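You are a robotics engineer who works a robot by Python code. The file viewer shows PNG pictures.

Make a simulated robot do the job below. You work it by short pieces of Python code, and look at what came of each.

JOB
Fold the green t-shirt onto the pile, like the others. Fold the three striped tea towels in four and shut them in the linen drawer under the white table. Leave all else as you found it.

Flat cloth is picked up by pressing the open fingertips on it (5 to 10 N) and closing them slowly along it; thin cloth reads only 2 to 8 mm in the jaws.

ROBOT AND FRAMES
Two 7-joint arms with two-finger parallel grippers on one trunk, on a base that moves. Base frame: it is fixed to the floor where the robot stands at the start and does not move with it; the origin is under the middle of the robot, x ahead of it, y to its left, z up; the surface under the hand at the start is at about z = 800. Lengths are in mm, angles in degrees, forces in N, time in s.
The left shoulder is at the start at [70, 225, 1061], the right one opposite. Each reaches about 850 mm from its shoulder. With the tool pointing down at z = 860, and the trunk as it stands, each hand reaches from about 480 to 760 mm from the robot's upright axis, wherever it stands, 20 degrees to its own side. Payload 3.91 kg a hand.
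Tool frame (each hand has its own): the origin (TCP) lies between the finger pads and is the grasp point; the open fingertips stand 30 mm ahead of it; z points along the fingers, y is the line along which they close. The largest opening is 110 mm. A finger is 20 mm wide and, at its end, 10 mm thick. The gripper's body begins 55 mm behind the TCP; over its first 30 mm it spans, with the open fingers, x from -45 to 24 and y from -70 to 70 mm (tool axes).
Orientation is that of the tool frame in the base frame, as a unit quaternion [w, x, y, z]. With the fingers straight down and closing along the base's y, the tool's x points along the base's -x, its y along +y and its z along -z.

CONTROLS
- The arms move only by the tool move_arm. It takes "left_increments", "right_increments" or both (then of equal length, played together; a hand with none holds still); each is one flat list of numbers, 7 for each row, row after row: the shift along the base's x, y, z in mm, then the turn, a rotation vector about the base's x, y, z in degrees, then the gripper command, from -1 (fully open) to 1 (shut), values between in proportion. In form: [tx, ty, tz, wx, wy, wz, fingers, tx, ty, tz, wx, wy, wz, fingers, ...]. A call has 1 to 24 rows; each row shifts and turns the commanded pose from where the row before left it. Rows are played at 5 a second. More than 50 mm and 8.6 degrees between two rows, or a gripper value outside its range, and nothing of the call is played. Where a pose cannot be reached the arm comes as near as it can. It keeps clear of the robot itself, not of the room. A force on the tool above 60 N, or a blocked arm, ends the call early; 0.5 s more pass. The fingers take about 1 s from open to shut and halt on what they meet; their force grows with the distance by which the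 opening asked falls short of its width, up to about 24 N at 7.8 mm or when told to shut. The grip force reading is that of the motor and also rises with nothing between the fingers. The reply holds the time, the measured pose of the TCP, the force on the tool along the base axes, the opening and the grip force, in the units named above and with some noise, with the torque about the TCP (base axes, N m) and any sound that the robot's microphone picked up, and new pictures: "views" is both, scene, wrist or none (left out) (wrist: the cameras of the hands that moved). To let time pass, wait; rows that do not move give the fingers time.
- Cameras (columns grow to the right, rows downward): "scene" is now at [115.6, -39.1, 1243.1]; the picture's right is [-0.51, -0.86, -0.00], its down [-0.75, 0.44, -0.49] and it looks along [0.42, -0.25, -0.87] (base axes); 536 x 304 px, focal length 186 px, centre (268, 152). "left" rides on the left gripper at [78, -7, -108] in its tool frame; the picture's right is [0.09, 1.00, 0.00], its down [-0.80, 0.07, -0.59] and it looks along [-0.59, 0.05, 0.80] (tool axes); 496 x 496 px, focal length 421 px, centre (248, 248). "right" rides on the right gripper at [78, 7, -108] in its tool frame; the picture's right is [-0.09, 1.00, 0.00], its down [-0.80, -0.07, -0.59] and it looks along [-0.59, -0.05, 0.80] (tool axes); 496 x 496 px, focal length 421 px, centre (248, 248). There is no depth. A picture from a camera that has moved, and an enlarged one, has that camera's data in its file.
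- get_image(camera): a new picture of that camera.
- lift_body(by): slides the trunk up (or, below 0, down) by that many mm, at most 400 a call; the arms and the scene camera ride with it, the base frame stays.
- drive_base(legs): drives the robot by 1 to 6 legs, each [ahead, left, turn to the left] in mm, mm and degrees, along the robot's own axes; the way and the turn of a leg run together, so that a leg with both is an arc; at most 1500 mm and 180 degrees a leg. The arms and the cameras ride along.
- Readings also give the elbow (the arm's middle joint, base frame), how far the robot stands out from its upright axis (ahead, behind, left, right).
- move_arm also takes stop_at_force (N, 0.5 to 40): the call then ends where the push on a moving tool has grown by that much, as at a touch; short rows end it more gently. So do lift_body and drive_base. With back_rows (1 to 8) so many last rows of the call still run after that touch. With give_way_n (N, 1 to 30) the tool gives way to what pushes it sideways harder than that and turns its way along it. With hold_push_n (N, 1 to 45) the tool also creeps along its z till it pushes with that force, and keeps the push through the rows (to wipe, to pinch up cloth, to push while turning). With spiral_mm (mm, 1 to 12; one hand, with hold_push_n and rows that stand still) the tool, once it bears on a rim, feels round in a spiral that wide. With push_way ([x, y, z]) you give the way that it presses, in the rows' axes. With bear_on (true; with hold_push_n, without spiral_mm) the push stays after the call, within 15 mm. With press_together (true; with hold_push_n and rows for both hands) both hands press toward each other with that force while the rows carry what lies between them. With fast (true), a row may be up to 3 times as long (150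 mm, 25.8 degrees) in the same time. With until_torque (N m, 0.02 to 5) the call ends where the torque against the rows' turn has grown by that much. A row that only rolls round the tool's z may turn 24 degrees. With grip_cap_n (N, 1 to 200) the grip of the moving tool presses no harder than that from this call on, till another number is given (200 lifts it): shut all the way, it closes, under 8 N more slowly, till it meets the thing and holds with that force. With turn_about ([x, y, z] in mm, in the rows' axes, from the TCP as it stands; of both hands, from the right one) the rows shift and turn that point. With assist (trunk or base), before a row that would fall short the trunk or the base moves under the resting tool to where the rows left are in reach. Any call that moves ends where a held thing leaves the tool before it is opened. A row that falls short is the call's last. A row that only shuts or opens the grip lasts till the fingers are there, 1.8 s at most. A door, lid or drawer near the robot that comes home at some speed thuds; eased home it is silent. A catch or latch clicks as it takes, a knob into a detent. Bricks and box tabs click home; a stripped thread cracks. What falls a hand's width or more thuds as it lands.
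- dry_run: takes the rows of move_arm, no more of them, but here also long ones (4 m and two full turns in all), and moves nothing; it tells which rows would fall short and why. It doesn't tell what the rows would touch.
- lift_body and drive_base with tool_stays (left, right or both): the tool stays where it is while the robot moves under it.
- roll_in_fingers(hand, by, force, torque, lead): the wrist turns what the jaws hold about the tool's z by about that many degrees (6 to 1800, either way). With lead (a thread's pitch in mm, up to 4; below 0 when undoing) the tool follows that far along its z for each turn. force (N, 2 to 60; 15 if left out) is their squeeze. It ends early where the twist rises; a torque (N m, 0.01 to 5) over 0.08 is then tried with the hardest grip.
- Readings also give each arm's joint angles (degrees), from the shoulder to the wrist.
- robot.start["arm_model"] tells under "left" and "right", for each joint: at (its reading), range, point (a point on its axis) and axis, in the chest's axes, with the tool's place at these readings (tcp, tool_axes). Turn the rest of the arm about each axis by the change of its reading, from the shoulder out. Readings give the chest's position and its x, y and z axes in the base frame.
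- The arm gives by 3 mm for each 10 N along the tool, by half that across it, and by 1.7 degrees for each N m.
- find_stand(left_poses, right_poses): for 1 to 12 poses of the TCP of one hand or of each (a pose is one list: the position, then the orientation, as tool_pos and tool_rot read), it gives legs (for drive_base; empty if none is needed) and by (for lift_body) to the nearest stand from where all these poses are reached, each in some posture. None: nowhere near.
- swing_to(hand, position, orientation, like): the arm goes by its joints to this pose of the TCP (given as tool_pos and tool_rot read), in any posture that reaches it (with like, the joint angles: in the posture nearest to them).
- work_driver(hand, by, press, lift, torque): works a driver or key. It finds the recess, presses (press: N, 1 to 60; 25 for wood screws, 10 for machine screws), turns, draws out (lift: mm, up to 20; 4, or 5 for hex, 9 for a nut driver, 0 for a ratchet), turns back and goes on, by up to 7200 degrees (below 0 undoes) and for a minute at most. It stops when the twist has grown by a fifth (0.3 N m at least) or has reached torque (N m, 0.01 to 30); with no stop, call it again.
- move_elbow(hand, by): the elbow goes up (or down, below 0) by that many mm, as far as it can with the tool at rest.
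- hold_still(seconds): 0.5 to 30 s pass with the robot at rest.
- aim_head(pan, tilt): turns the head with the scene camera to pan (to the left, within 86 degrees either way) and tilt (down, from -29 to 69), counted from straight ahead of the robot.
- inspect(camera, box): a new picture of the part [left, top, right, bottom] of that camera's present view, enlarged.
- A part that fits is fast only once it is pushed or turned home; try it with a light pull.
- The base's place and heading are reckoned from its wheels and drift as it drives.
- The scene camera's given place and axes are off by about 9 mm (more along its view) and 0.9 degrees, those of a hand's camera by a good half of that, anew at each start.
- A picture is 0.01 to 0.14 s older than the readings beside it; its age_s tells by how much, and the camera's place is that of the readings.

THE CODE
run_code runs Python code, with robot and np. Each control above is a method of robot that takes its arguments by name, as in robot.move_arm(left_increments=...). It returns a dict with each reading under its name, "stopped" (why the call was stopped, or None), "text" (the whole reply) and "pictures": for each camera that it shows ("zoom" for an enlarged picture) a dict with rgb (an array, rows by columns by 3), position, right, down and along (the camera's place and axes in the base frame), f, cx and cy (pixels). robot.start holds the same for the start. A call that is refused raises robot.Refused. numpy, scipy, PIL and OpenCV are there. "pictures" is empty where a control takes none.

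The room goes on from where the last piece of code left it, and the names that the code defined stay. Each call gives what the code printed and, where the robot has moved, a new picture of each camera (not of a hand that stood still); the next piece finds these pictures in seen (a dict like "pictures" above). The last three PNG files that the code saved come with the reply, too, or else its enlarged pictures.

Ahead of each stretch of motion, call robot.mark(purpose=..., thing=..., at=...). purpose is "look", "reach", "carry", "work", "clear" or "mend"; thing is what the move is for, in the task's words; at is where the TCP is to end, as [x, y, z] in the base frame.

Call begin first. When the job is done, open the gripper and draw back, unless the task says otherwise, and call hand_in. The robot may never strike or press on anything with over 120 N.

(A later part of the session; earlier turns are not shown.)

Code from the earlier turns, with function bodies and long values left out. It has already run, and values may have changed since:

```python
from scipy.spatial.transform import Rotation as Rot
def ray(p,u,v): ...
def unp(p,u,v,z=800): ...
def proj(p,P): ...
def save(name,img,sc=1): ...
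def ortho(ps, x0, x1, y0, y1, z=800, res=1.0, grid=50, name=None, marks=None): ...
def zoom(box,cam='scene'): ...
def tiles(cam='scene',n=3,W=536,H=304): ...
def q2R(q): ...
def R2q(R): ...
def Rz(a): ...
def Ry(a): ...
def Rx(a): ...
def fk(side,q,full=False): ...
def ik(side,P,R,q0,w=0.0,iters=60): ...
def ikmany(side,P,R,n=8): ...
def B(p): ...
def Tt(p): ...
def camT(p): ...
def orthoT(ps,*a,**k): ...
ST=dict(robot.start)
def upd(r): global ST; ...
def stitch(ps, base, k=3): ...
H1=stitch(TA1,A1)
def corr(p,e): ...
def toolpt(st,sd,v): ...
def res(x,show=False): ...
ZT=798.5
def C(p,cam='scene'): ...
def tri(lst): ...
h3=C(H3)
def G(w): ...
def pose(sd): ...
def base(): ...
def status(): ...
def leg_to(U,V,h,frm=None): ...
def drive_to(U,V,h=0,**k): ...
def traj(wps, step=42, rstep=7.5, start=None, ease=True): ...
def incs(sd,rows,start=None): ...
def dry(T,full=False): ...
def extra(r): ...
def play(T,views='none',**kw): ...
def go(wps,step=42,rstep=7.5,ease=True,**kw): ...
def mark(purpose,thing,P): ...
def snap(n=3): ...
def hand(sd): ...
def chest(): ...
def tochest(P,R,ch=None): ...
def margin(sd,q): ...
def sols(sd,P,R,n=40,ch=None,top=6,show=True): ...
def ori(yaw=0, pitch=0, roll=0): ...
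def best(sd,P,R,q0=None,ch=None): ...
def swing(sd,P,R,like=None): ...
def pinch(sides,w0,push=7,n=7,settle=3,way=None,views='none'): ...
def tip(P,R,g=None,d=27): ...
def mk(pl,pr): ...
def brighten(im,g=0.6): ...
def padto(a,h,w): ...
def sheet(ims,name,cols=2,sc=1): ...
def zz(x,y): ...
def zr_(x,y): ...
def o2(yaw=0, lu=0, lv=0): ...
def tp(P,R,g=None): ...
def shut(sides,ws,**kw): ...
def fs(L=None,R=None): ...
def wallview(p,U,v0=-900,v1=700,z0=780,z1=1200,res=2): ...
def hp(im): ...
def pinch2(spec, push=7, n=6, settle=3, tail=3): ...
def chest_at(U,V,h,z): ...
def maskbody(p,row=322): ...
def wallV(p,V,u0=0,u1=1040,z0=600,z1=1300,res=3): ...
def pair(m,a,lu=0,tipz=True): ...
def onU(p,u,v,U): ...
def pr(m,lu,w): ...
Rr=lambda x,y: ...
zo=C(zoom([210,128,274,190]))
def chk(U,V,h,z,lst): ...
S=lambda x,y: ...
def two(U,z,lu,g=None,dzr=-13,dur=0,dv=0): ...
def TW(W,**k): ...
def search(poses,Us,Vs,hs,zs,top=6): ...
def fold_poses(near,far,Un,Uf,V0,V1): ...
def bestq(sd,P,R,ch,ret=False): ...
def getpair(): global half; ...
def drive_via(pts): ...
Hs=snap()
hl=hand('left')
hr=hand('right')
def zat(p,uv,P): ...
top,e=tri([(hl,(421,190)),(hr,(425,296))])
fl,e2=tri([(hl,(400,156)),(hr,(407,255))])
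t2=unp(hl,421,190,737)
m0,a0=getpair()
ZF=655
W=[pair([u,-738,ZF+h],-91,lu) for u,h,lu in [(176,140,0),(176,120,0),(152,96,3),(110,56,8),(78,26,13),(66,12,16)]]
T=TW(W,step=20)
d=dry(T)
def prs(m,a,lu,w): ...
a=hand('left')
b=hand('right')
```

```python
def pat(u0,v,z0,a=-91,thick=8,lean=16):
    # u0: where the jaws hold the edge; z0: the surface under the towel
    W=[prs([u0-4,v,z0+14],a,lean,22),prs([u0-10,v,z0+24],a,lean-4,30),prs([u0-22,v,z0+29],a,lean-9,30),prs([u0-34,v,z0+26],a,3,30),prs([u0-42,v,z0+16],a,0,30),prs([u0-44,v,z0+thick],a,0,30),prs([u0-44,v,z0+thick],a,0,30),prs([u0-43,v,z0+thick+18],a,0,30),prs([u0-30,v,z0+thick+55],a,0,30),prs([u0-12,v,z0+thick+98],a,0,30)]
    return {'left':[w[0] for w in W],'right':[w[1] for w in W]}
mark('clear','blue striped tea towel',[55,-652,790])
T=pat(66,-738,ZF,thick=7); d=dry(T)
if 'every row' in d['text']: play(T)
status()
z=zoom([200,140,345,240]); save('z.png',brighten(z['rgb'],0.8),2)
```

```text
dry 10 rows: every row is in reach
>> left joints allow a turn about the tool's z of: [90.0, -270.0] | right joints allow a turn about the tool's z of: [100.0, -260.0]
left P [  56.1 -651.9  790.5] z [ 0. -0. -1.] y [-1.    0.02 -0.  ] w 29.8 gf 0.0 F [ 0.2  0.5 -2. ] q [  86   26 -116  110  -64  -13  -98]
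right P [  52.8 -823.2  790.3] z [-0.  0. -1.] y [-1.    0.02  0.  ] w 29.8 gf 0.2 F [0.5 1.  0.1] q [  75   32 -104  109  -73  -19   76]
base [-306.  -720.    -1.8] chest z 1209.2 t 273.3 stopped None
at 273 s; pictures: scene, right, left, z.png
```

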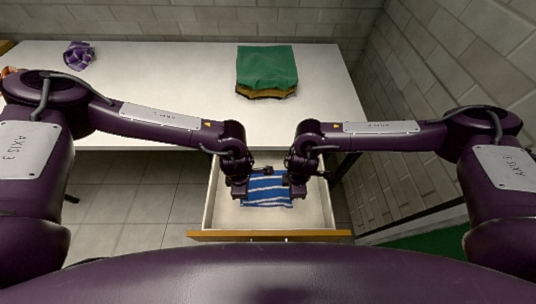

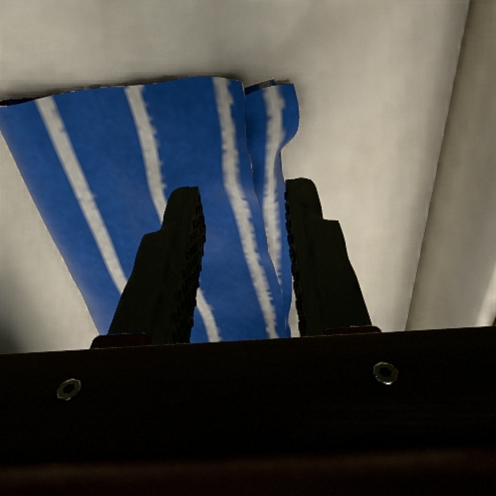

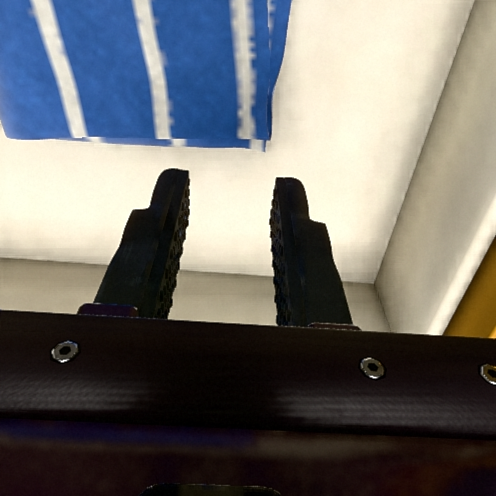

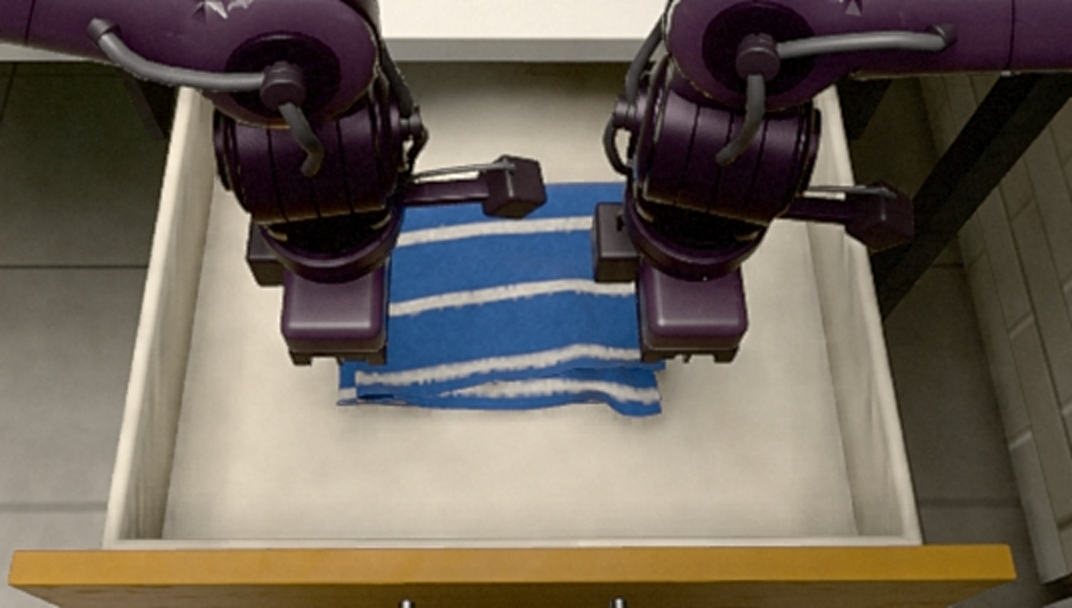

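```python
print('legs',unp(h3,495,705,0),unp(h3,433,705,0))
mark('reach','orange striped tea towel',[478,570,835])
upd(robot.lift_body(by=130))
b=base()
T=traj({'left':[([b[0]+340,b[1]+290,1020],o2(-25),G(34))],'right':[([b[0]+360,b[1]-230,1020],o2(-25),G(34))]},rstep=8.3)
d=dry(T)
if 'every row' in d['text']: play(T)
drive_via([(-190,-300,0),(100,300,12)]); status(); print(ST['stands out'])
Hs=snap(); save('s.png',Hs['rgb'][150:760,300:1200])
```

```text
legs [278.8 700.    0. ] [277.1 840.7   0. ]
dry 9 rows: every row is in reach
>> left joints allow a turn about the tool's z of: [110.0, -230.0] | right joints allow a turn about the tool's z of: [170.0, -180.0]
left P [ 361.2  672.6 1020.4] z [ 0.  0. -1.] y [-0.21 -0.98  0.  ] w 33.0 gf 0.0 F [-0.1  1.1  0.5] q [  99   78 -112  130  -79   -7  -63]
right P [ 499.4  170.4 1020.6] z [-0.  0. -1.] y [-0.21 -0.98  0.  ] w 32.6 gf 0.1 F [ 0.9  1.5 -0.2] q [ 102   57 -116  126  -74   -4    1]
base [ 96.4 307.1  11.9] chest z 1338.5 t 285.1 stopped None
[460.0, 260.0, 590.0, 540.0]
at 285 s; pictures: scene, right, left, s.png
```

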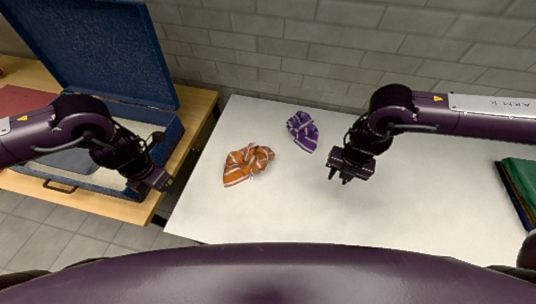

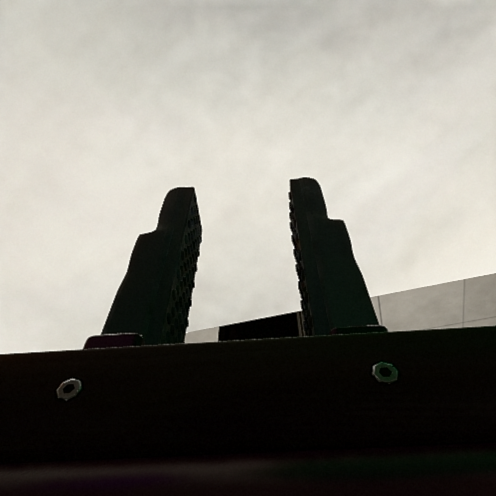

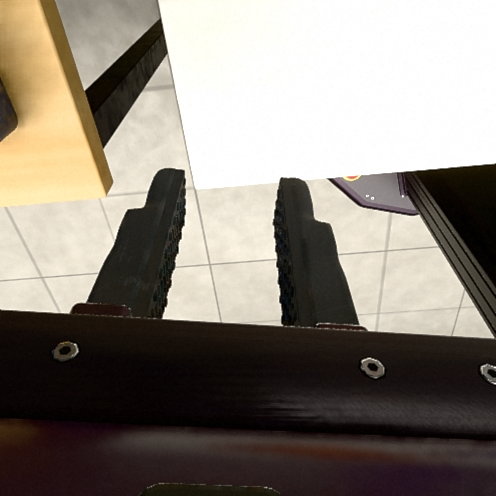

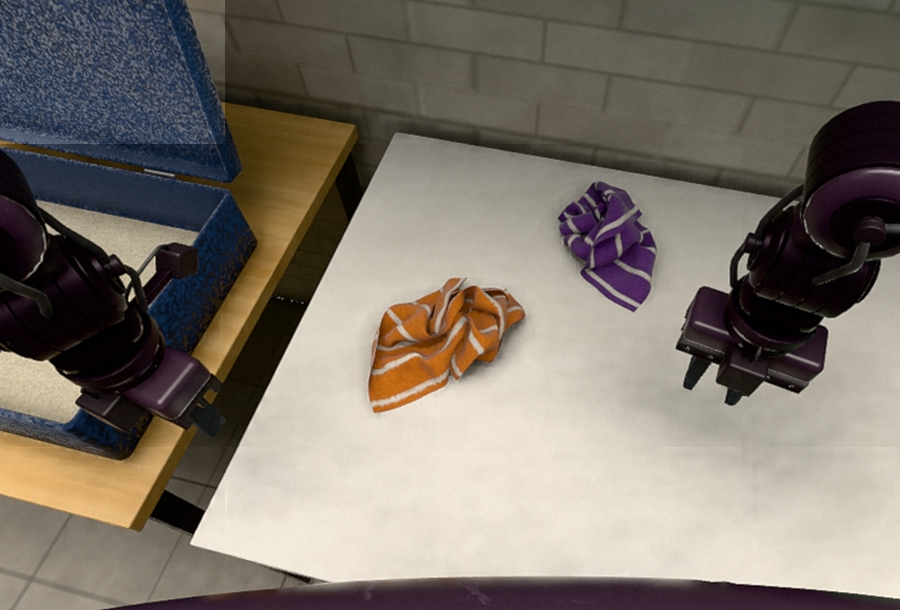

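```python
zo2=C(zoom([214,134,284,196])); save('zo.png',brighten(zo2['rgb'],0.8),2.2)
print('NL',unp(Hs,300+191,150+544,ZT),'FL',unp(Hs,300+396,150+132,ZT))
a=ortho(C(H1),440,760,380,700,z=830,res=0.55,grid=0); b=ortho(h3,440,760,380,700,z=830,res=0.55,grid=0)
sheet([brighten(i,0.8) for i in [a,b]],'s.png')
```

```text
NL [263.6 723.6 798.5] FL [1021.3  705.7  798.5]
tile 582 582
at 285 s; pictures: zo.png, s.png
```

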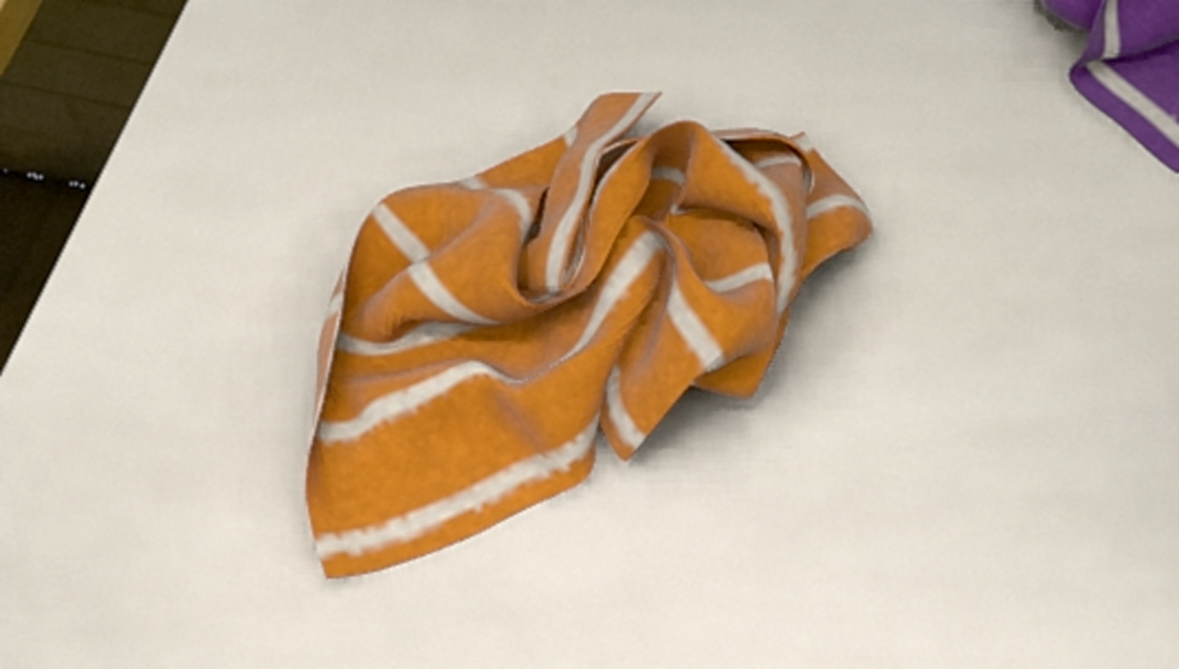

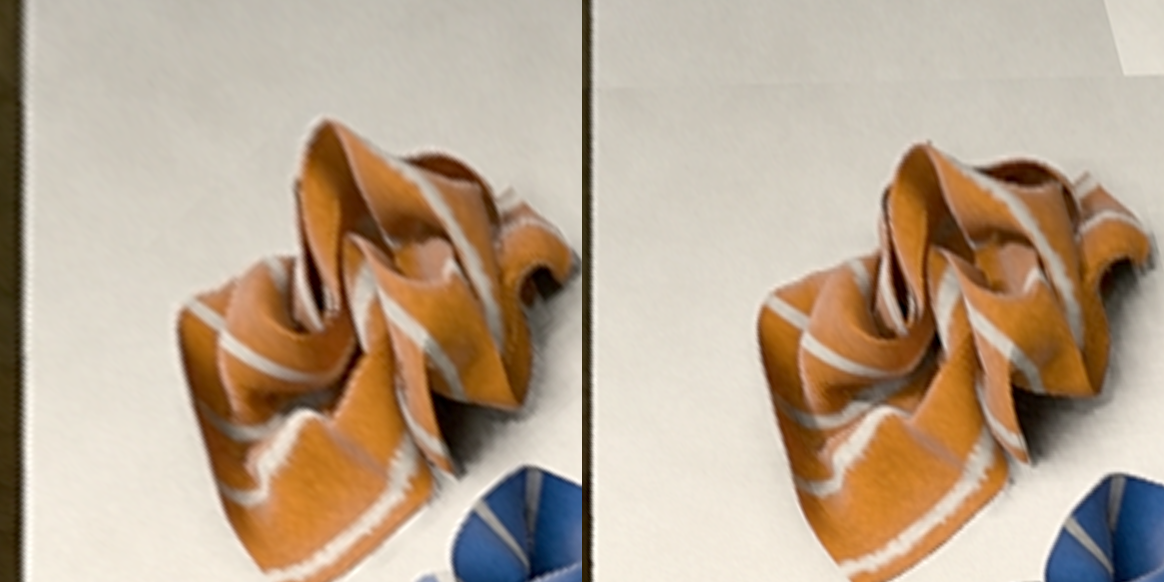

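```python
def reg(p,old,new):
    old=np.array(old,float); new=np.array(new,float)
    a=np.degrees(np.arctan2(*(new[1]-new[0])[[1,0]])-np.arctan2(*(old[1]-old[0])[[1,0]])); R=Rz(a)
    t=np.r_[new.mean(0),0]-R@np.r_[old.mean(0),0]
    q=dict(p); q['position']=R@p['position']+t
    for k in ['right','down','along']: q[k]=R@p[k]
    return q
NOW=[(263.6,723.6),(1021.3,705.7)]
zo_=reg(zo,[(250.8,728.4),(1007.6,725.6)],NOW)
for n,a,b in [('A',(398,608),(328,577)),('C',(625,72),(661,92)),('B',(672,435),(627,461)),('D',(769,92),(805,133)),('C2',(566,88),(601,95)),('peak',(665,88),(685,121))]:
    print(n,tri([(zo_,np.array(a)/2.2),(zo2,np.array(b)/2.2)]))
_=ortho(zo2,440,760,380,700,z=805,res=0.5,grid=25,name='o.png')
```

```text
A (array([467.1, 561. , 802.9]), [0.2, 0.2])
C (array([686.2, 482.8, 842.3]), [0.0, 0.0])
B (array([535.6, 461.4, 806.7]), [0.1, 0.1])
D (array([703.9, 424.3, 804.6]), [0.0, 0.0])
C2 (array([682.7, 507.8, 837. ]), [0.4, 0.4])
peak (array([648.6, 462.4, 880.2]), [0.1, 0.1])
at 285 s; pictures: o.png
```

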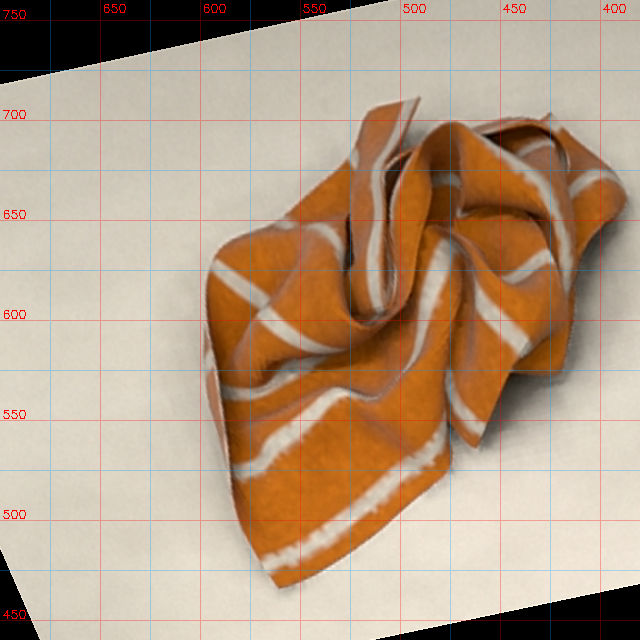

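```python
RA=o2(29)@Rot.from_euler('x',0,degrees=True).as_matrix()
W={'left':[tp([440,600,920],o2(10),G(32)),tp([480,558,880],o2(29))],'right':[tp([660,400,960],o2(-20),G(36)),tp([705,492,905],o2(-30))]}
T=traj(W); d=dry(T)
if 'every row' in d['text']: play(T)
status()
hl=hand('left'); hr=hand('right')
```

```text
dry 11 rows: right hand would fall short: row 10, 11 (row 10: the arm would meet the robot's body; short by 32.0 mm and 3.0 degrees; the last pose is in reach with the trunk moved by -100.0 mm; with assist the robot looks for a place from which the rows are in reach)
left P [ 361.2  672.6 1020.4] z [ 0.  0. -1.] y [-0.21 -0.98  0.  ] w 33.0 gf 0.0 F [-0.1  1.1  0.5] q [  99   78 -112  130  -79   -7  -63]
right P [ 499.4  170.4 1020.6] z [-0.  0. -1.] y [-0.21 -0.98  0.  ] w 32.6 gf 0.1 F [ 0.9  1.5 -0.2] q [ 102   57 -116  126  -74   -4    1]
base [ 96.4 307.1  11.9] chest z 1338.5 t 285.1 stopped None
at 285 s; pictures: scene
```

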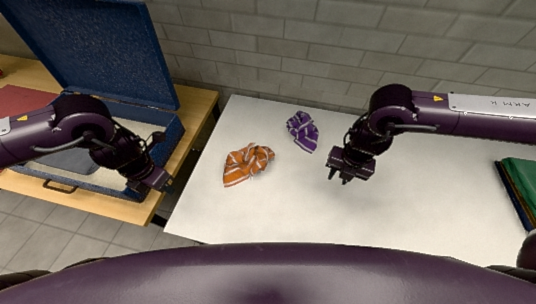

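```python
print(search([('right',tp([700,490,900],o2(-30))),('right',tp([684,490,815],o2(-90))),('left',tp([483,557,800],o2(29)))],[150,180],[320,350],[20,28],[1338]))
r=drive_to(160,340,24); extra(r)
W={'left':[tp([430,650,930],o2(15),G(32)),tp([480,558,880],o2(29))],'right':[tp([650,400,960],o2(-15),G(36)),tp([705,492,905],o2(-30))]}
T=traj(W); d=dry(T)
if 'every row' in d['text']: play(T)
status()
hl=hand('left'); hr=hand('right')
```

```text
[(21.8, 150, 350, 28, 1338), (21.7, 180, 350, 28, 1338), (21.0, 150, 320, 28, 1338), (20.9, 180, 320, 28, 1338), (20.5, 150, 350, 20, 1338), (20.4, 180, 350, 20, 1338)]
[(21.8, 150, 350, 28, 1338), (21.7, 180, 350, 28, 1338), (21.0, 150, 320, 28, 1338), (20.9, 180, 320, 28, 1338), (20.5, 150, 350, 20, 1338), (20.4, 180, 350, 20, 1338), (19.7, 180, 320, 20, 1338), (15.7, 150, 320, 20, 1338)]
dry 8 rows: every row is in reach
>> left joints allow a turn about the tool's z of: [180.0, -180.0] | right joints allow a turn about the tool's z of: [170.0, -210.0]
left P [479.9 557.2 909.9] z [-0. -0. -1.] y [ 0.49 -0.87 -0.  ] w 33.0 gf 0.0 F [-2.   1.8  1.4] q [  78   25 -108  103  -69  -16   -8]
right P [706.5 491.4 934.8] z [ 0.  0. -1.] y [-0.5  -0.87 -0.  ] w 35.8 gf 0.0 F [-0.6  0.6 -0.3] q [  85   13 -111   64  -68    5   17]
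base [163.1 342.4  24.1] chest z 1339.0 t 289.6 stopped None
at 290 s; pictures: scene, right, left
```

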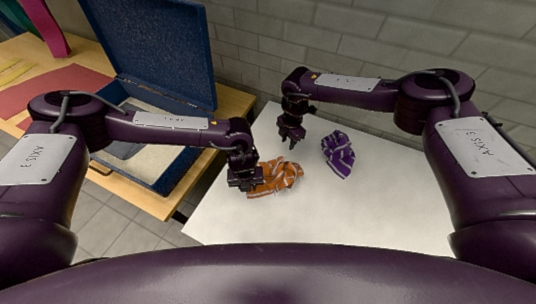

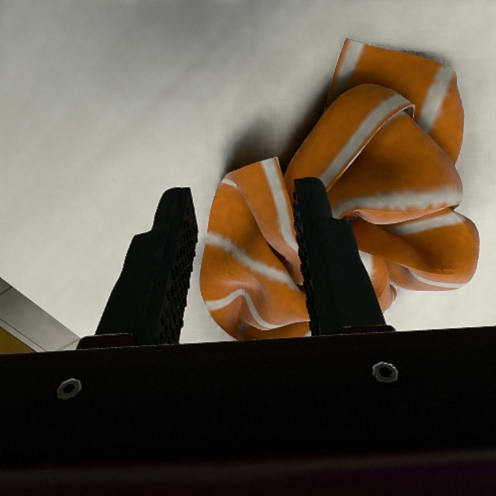

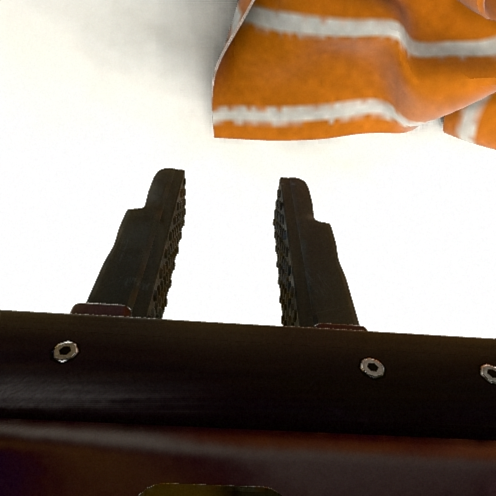

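```python
zr=C(zoom([170,110,370,310],'right'),'right'); zs=C(zoom([240,148,312,204]))
sheet([brighten(zr['rgb'],0.6),brighten(zs['rgb'],0.7)],'s.png',sc=1.5)
print('A',unp(hl,214,137,802),unp(hl,213,80,806),unp(hl,330,138,802))
print('C',tri([(zo2,(661/2.2,92/2.2)),(hr,(277,156))]),'D',unp(hr,346,39,802))
```

```text
tile 536 496
A [466.6 563.  802. ] [492.4 578.9 806. ] [500.6 511.2 802. ]
C (array([689.7, 483.8, 837.1]), [0.0, 0.0]) D [709.2 427.5 802. ]
at 290 s; pictures: s.png
```

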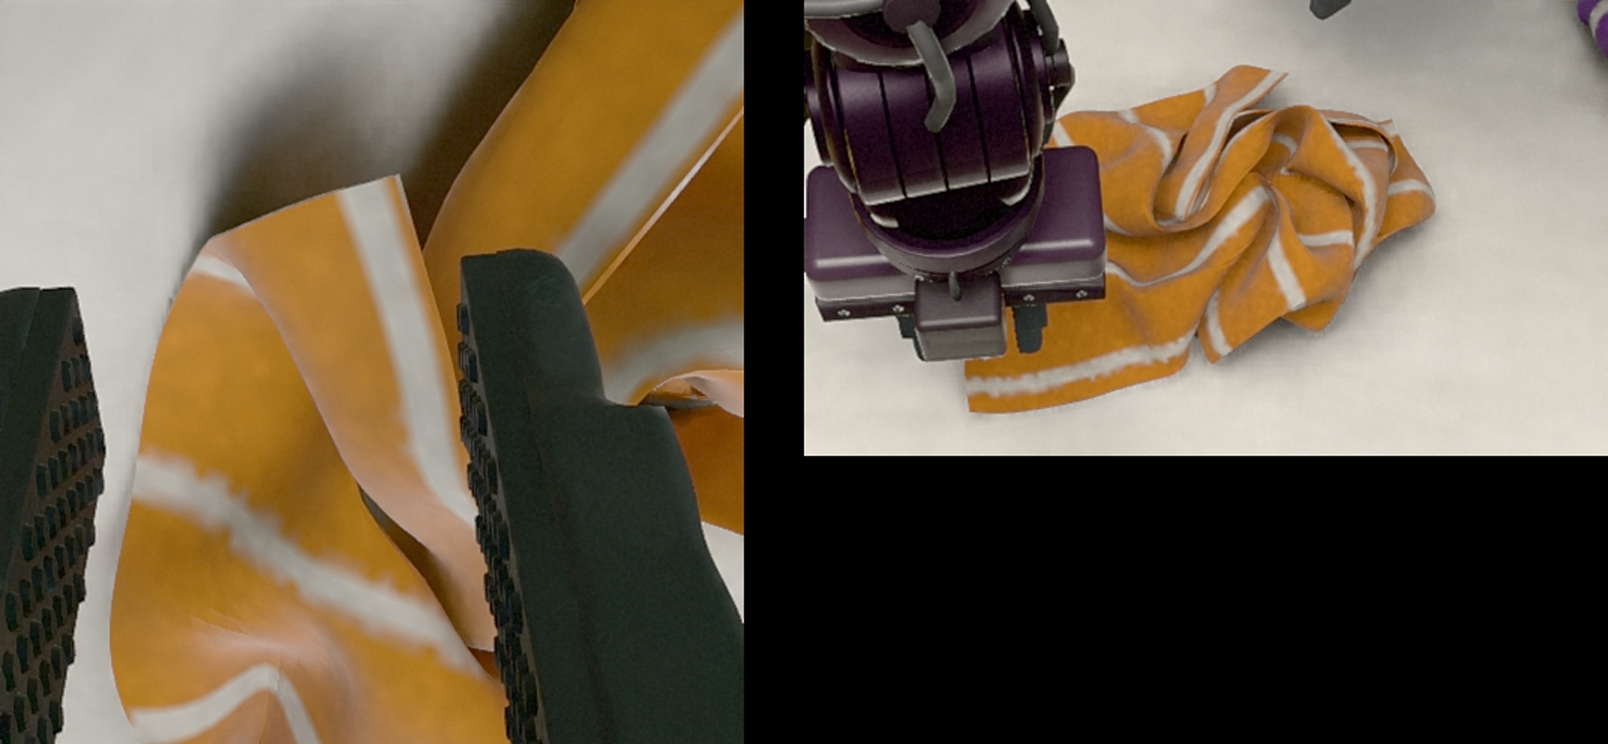

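```python
def pp(a,b): return tri([(zr,np.array(a)/1.5),(zs,(np.array(b)-[804,0])/1.5)])
print('C',pp((400,175),(1289,73))); print('stripe in',pp((338,192),(1272,70))); print('C2',pp((225,233),(1238,66))); print('s6',pp((197,262),(1208,92))); print('s5',pp((137,470),(1122,113)))
def epi(pa,a,pb,zs_):
    return [(z,unp(pa,*a,z)[:2].round(),proj(pb,unp(pa,*a,z)).round()) for z in zs_]
for a in [(430,290),(460,400),(470,170),(425,250)]:
    print(a,[(z,p,(q*1.5+[804,0])) for z,p,q in epi(zr,np.array(a)/1.5,zs,[815,825,835,845])])
ims=[]
for z in [825,838]:
    ims+= [ortho(dict(zr,rgb=brighten(zr['rgb'],0.6)),620,730,430,550,z=z,res=0.25,grid=0),ortho(dict(zs,rgb=brighten(zs['rgb'],0.7)),620,730,430,550,z=z,res=0.25,grid=0)]
sheet(ims,'s.png')
```

```text
C (array([689.5, 484.4, 838. ]), [3.1, 0.8])
stripe in (array([690.4, 493.9, 833.2]), [3.0, 0.8])
C2 (array([690.9, 513.4, 823.7]), [0.8, 0.2])
s6 (array([681.3, 526.6, 802.4]), [2.3, 0.7])
s5 (array([651.6, 564.5, 797.9]), [1.5, 0.5])
(430, 290) [(815, array([661., 495.]), array([1248. ,  130.5])), (825, array([666., 493.]), array([1257. ,  115.5])), (835, array([671., 490.]), array([1266. ,  100.5])), (845, array([676., 488.]), array([1275. ,   85.5]))]
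(460, 400) [(815, array([640., 502.]), array([1221. ,  157.5])), (825, array([646., 499.]), array([1231.5,  141. ])), (835, array([652., 497.]), array([1242. ,  124.5])), (845, array([658., 494.]), array([1252.5,  108. ]))]
(470, 170) [(815, array([675., 479.]), array([1285.5,  120. ])), (825, array([679., 478.]), array([1293. ,  106.5])), (835, array([683., 476.]), array([1300.5,   91.5])), (845, array([688., 474.]), array([1308. ,   76.5]))]
(425, 250) [(815, array([667., 492.]), array([1258.5,  123. ])), (825, array([672., 490.]), array([1266.,  108.])), (835, array([676., 488.]), array([1275.,   93.])), (845, array([681., 485.]), array([1284.,   78.]))]
tile 480 440
at 290 s; pictures: s.png
```

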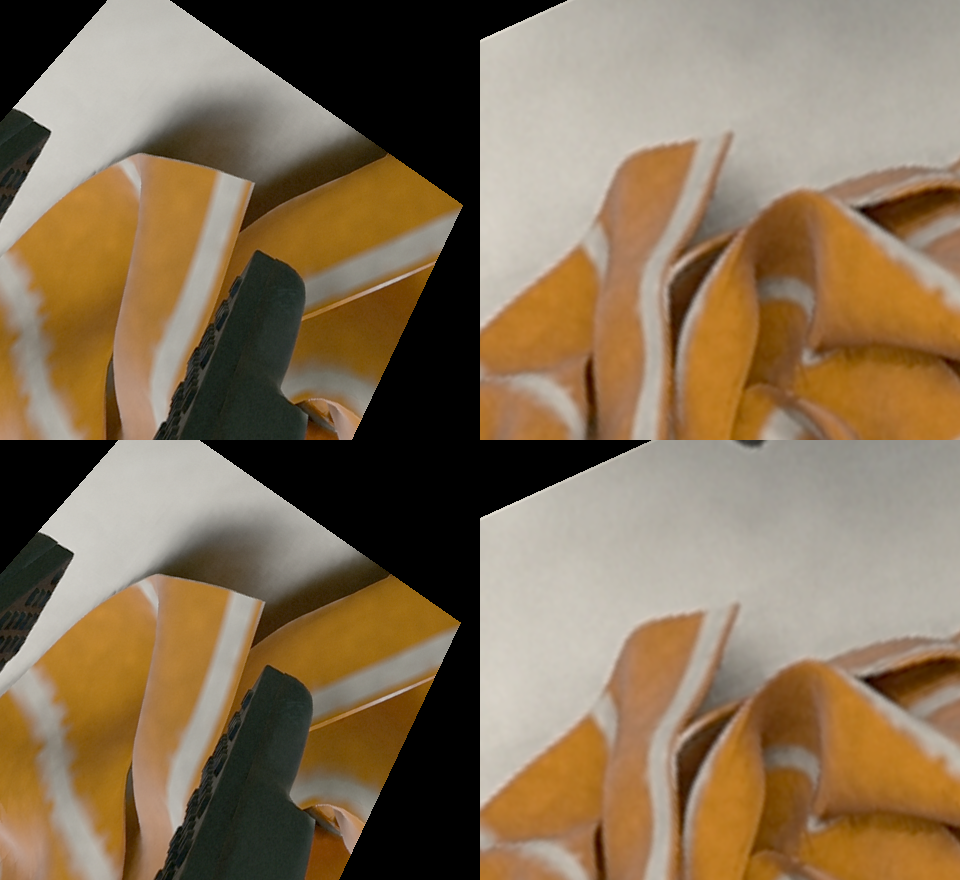

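```python
RCo=o2(0,0,30); Pc=np.array([688.5,500,826]); RAo=o2(32,1,-2)
mark('reach','orange striped tea towel',[688,485,852])
T=traj({'left':[tp([483.5,560.5,835],RAo,G(32)),tp([483.5,560.5,815],RAo),tp([483.5,560.5,803],RAo)],
        'right':[tp(Pc-48*RCo[:,2]+[3,0,0],RCo,G(34)),tp(Pc-22*RCo[:,2],RCo),tp(Pc,RCo)]},step=16)
d=dry(T)
if 'every row' in d['text']: play(T)
status()
a=zoom([120,80,380,340],'right'); b=zoom([120,80,380,340],'left'); c=zoom([262,138,312,178])
sheet([brighten(a['rgb'],0.6),brighten(b['rgb'],0.8),brighten(c['rgb'],0.7)],'s.png',cols=3)
```

```text
dry 10 rows: every row is in reach
>> left joints allow a turn about the tool's z of: [170.0, -210.0] | right joints allow a turn about the tool's z of: [280.0, -170.0]
left P [483.7 561.5 833.1] z [ 0.01 -0.03 -1.  ] y [ 0.53 -0.85  0.03] w 33.0 gf 0.1 F [0.4 0.7 0.3] q [  70   23 -112   92  -58  -19  -16]
right P [687.5 484.1 852. ] z [ 0.    0.5  -0.87] y [-0.   -0.87 -0.5 ] w 35.8 gf 0.0 F [-0.1 -0.   1.8] q [  73   32 -116   78  -25    3  -20]
base [163.1 342.4  24.1] chest z 1340.0 t 292.1 stopped None
tile 536 496
at 292 s; pictures: scene, right, left, s.png
```

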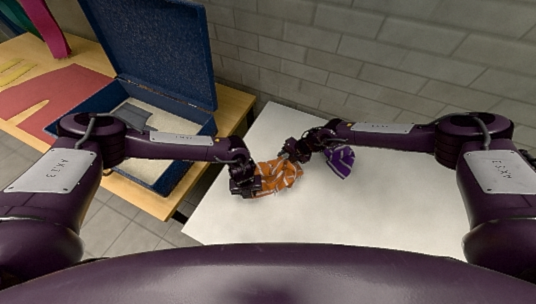

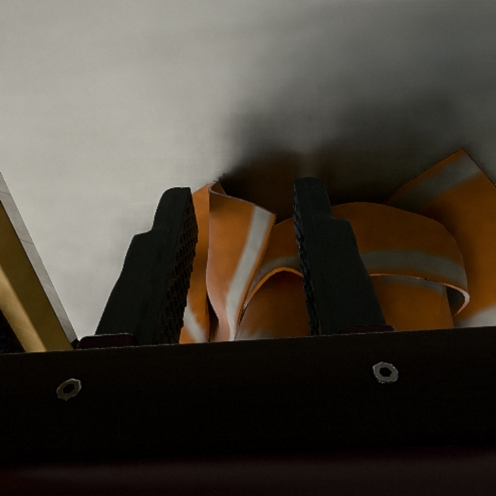

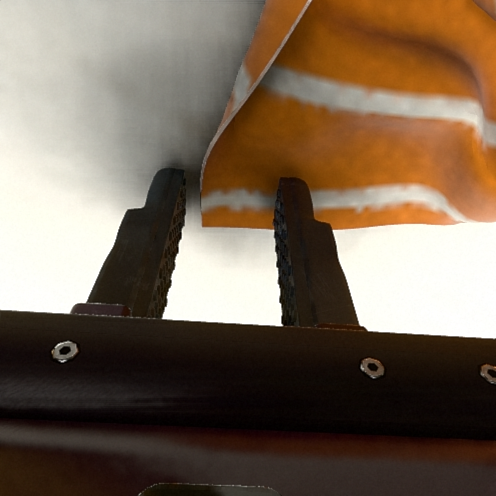

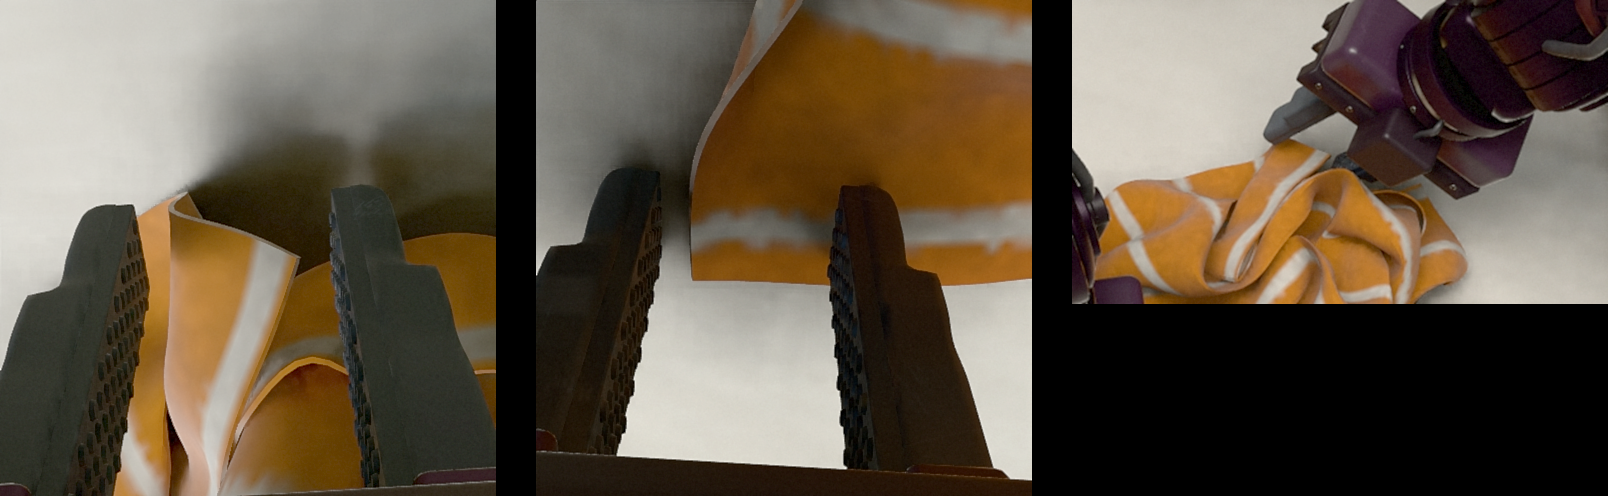

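```python
P0,R0_=pose('right')
play({'right':[(P0+np.array([-2.5,0,0])+3*R0_[:,2],R0_,G(26)),(P0+np.array([-3.5,0,0])+5*R0_[:,2],R0_,G(14)),(P0+np.array([-3.5,0,0])+5*R0_[:,2],R0_,1)]})
pinch2({'left':(32,[11*0.53,-11*0.85,0])},push=6,n=5); status()
a=zoom([120,80,380,340],'right'); b=zoom([120,80,380,340],'left')
sheet([brighten(a['rgb'],0.6),brighten(b['rgb'],0.8)],'s.png')
```

```text
>> right joints allow a turn about the tool's z of: [280.0, -170.0]
>> left joints allow a turn about the tool's z of: [180.0, -210.0]
left P [490.3 552.3 831.2] z [ 0.02 -0.03 -1.  ] y [ 0.53 -0.85  0.04] w 7.0 gf 3.2 F [-1.4  2.3  7. ] q [  69   22 -112   90  -58  -19  -15]
right P [683.8 486.7 847.7] z [-0.    0.5  -0.87] y [-0.   -0.87 -0.5 ] w 1.9 gf 24.2 F [-0.6  0.4 -0.8] q [  73   31 -116   77  -25    3  -20]
base [163.1 342.4  24.1] chest z 1340.0 t 296.5 stopped None
tile 496 496
at 297 s; pictures: scene, right, left, s.png
```

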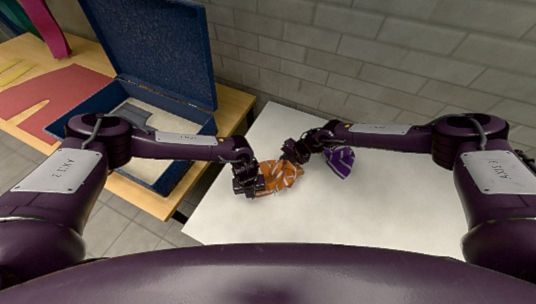

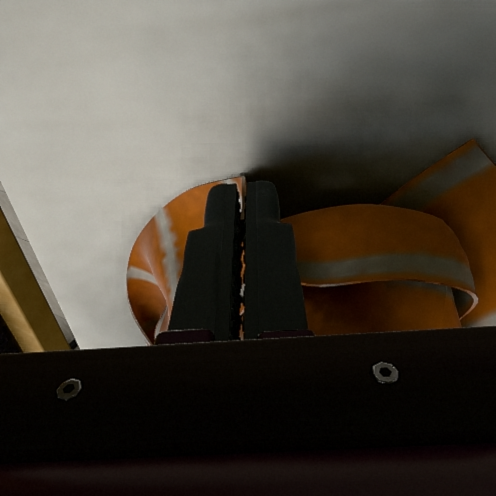

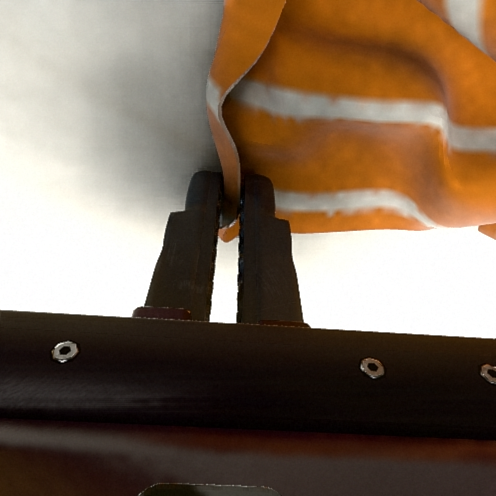

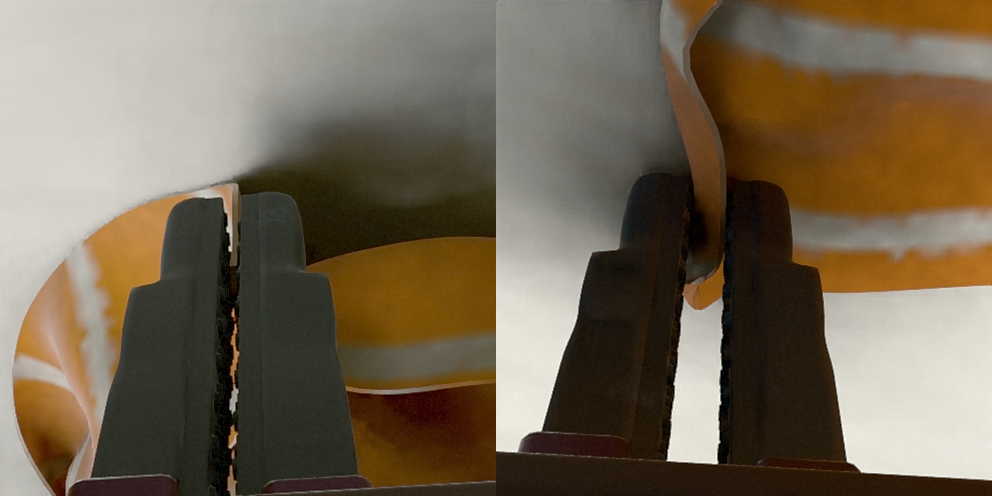

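```python
def rel(x,y,z,b=None):
    b=base() if b is None else b
    return np.r_[b[:2],0]+Rz(b[2])@np.array([x,y,z])
def orr(yaw,lu=0,lv=0,b=None):
    b=base() if b is None else b
    return Rz(b[2])@o2(yaw,lu,lv)
mark('work','orange striped tea towel',[520,600,1230])
T=traj({'left':[tp([495,555,850],o2(20)),tp([505,575,970],o2(-25)),tp(rel(440,95,1110),orr(-90,6))],
        'right':[tp([680,495,875],o2(15,0,28)),tp([655,450,985],o2(65,0,28)),tp(rel(440,-150,1110),orr(90,6,30))]},step=28,rstep=8.2)
d=dry(T)
if 'every row' in d['text']:
    play(T); upd(robot.lift_body(by=100))
status(); print(ST['stands out'])
Hs=snap(); save('s.png',brighten(Hs['rgb'][200:760,450:1200],0.8),1.3)
```

```text
dry 16 rows: every row is in reach
>> left joints allow a turn about the tool's z of: [80.0, -270.0] | right joints allow a turn about the tool's z of: [290.0, -50.0]
left P [ 522.9  607.  1237. ] z [ 0.09  0.04 -0.99] y [-0.91 -0.41 -0.1 ] w 1.9 gf 23.8 F [-1.   0.9 -2.3] q [ 122   29 -115  115  -70   16  -96]
right P [ 630.6  370.7 1234.8] z [-0.12  0.5  -0.86] y [0.91 0.41 0.11] w 1.9 gf 23.8 F [-0.4  0.9  1.1] q [ 124   65 -125  121  -50   22 -120]
base [163.1 342.4  24.1] chest z 1439.0 t 302.4 stopped None
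[490.0, 260.0, 430.0, 570.0]
at 303 s; pictures: scene, right, left, s.png
```

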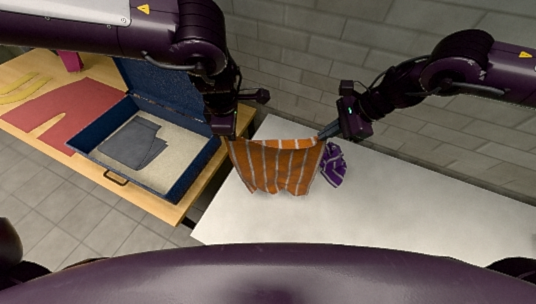

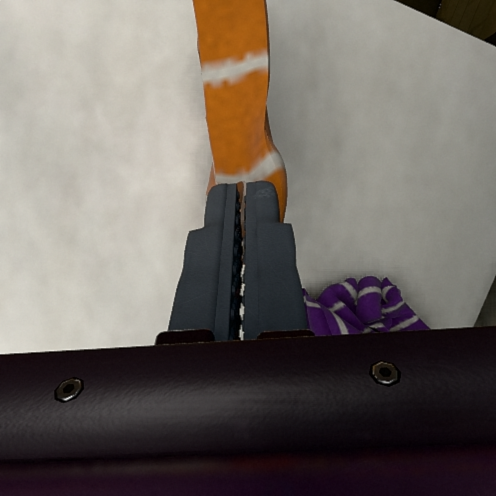

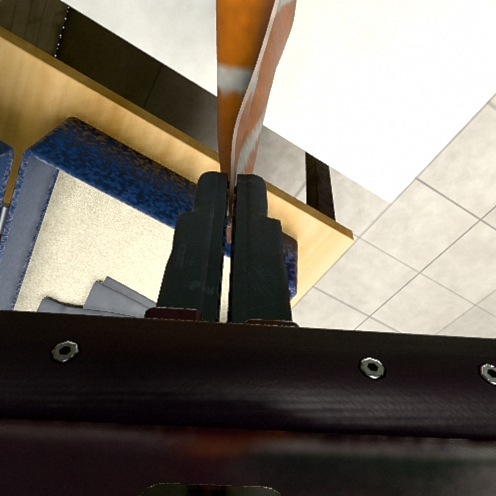

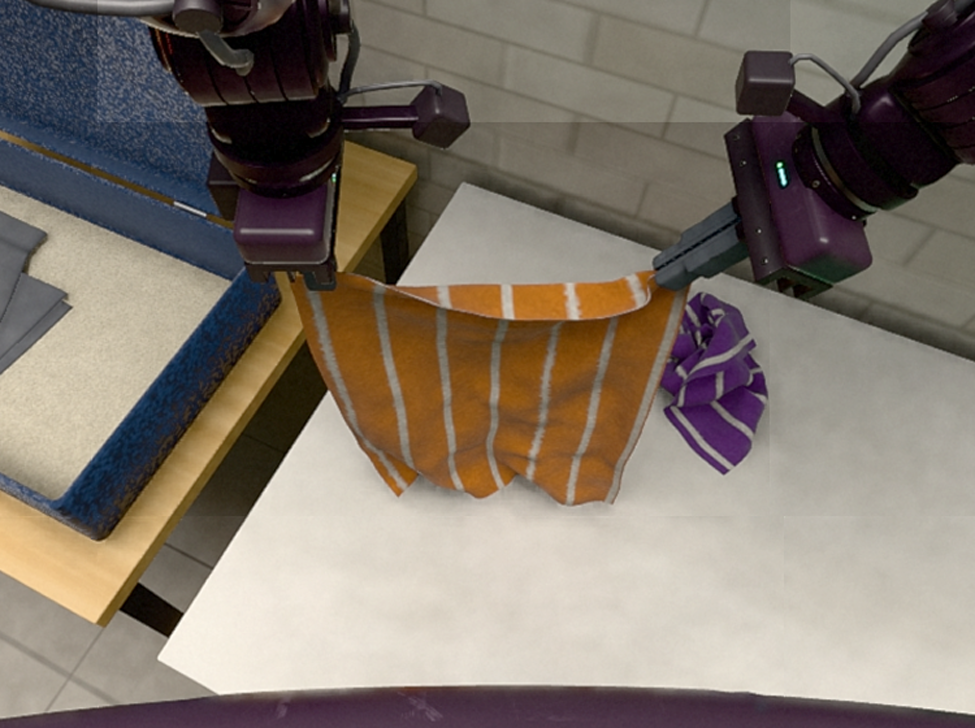

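```python
mark('carry','orange striped tea towel',[500,170,1310])
T=traj({'left':[tp(rel(440,125,1282),orr(-90,15))],'right':[tp(rel(440,-147,1295),orr(90,15,35))]},step=25)
d=dry(T)
if 'every row' in d['text']:
    play(T); status()
    r=drive_to(65,30,-1); extra(r)
status()
Hs=snap(); save('s.png',brighten(Hs['rgb'][200:760,450:1200],0.8),1.3)
```

```text
dry 5 rows: every row is in reach
>> left joints allow a turn about the tool's z of: [80.0, -270.0] | right joints allow a turn about the tool's z of: [290.0, -50.0]
left P [ 506.1  632.8 1312. ] z [ 0.24  0.1  -0.97] y [-0.88 -0.39 -0.26] w 1.9 gf 24.0 F [ 1.2 -2.1  0.2] q [ 136   37 -115  124  -72   18  -96]
right P [ 625.2  371.  1319.9] z [-0.05  0.61 -0.79] y [0.88 0.4  0.25] w 1.9 gf 24.3 F [-4.1  5.6  0.8] q [ 133   72 -118  126  -54   26 -120]
base [163.1 342.4  24.1] chest z 1438.5 t 304.5 stopped None
left P [ 497.7  129.2 1312.7] z [ 0.26 -0.01 -0.97] y [-0.96  0.04 -0.26] w 1.9 gf 24.4 F [ 0.3 -1.3 -0.6] q [ 136   37 -115  124  -72   18  -96]
right P [ 486.7 -158.3 1321. ] z [ 0.23  0.57 -0.79] y [ 0.97 -0.03  0.25] w 1.9 gf 23.7 F [0.  4.7 0.8] q [ 133   72 -118  126  -54   26 -120]
base [60.9 23.4 -2.5] chest z 1438.5 t 307.5 stopped None
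at 311 s; pictures: scene, right, left, s.png
```

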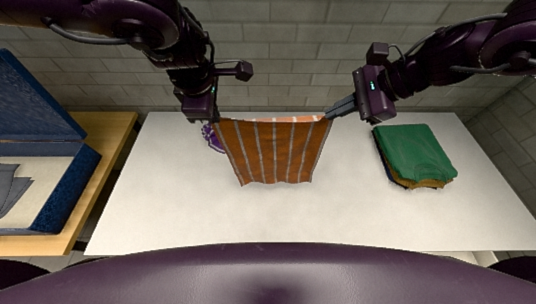

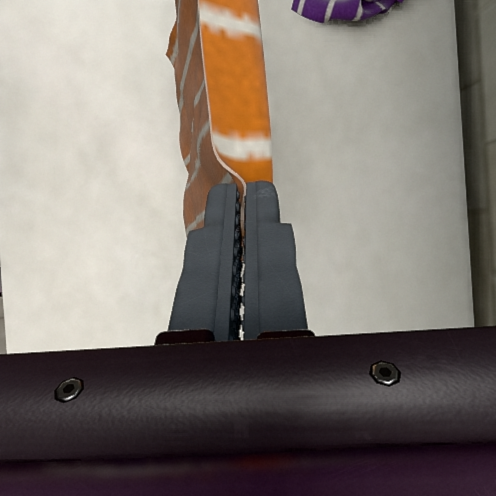

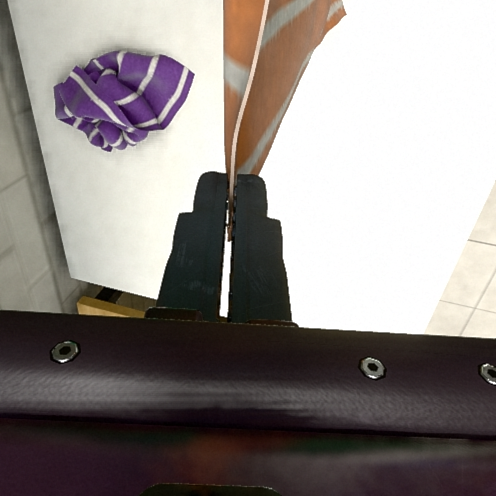

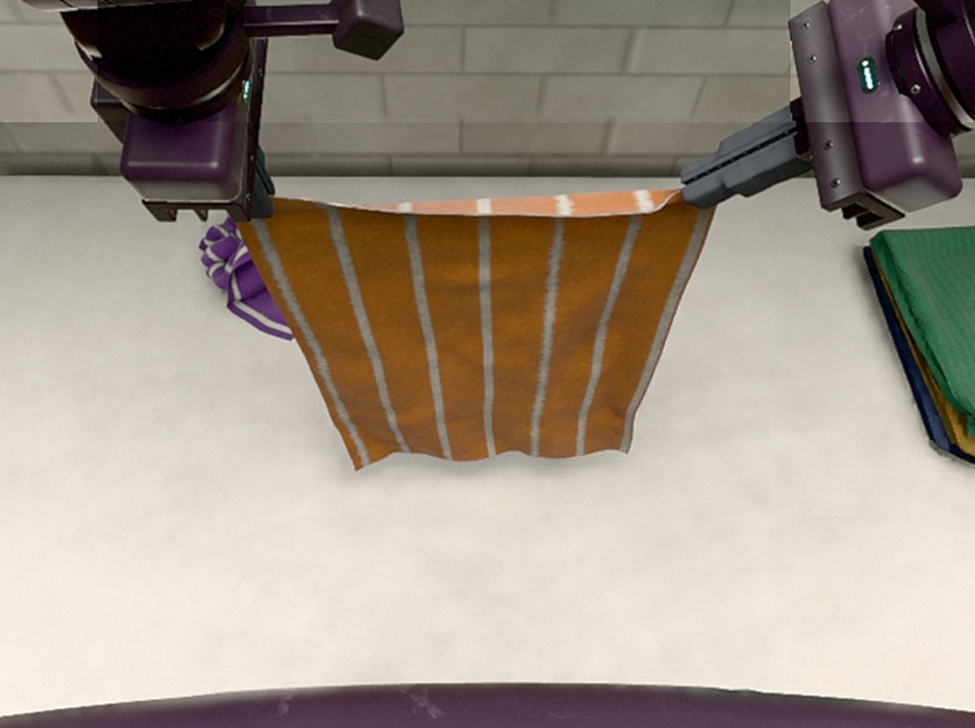

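```python
S=lambda x,y:(450+x/1.3,200+y/1.3)
hl=hand('left'); hr=hand('right')
print('BL',tri([(Hs,S(355,471)),(hl,(345,14))]),tri([(Hs,S(355,471)),(hr,(168,55))]))
print('mid',onU(Hs,*S(490,457),498),'BR',onU(Hs,*S(629,453),494))
print('edge',unp(Hs,252,764,ZT),unp(Hs,1608,752,ZT),'purple corner',unp(Hs,*S(292,340),802))
zs=zoom([228,168,328,198]); save('z.png',brighten(zs['rgb'],0.6),1.5)
```

```text
BL (array([499.6, 115.2, 852.9]), [1.0, 1.4]) (array([499.5, 117. , 854.9]), [0.6, 0.6])
mid [498.  -33.9 882.4] BR [ 494.  -185.5  888.8]
edge [271.2 717.2 798.5] [  206.2 -1063.8   798.5] purple corner [708.5 212.6 802. ]
at 311 s; pictures: z.png
```

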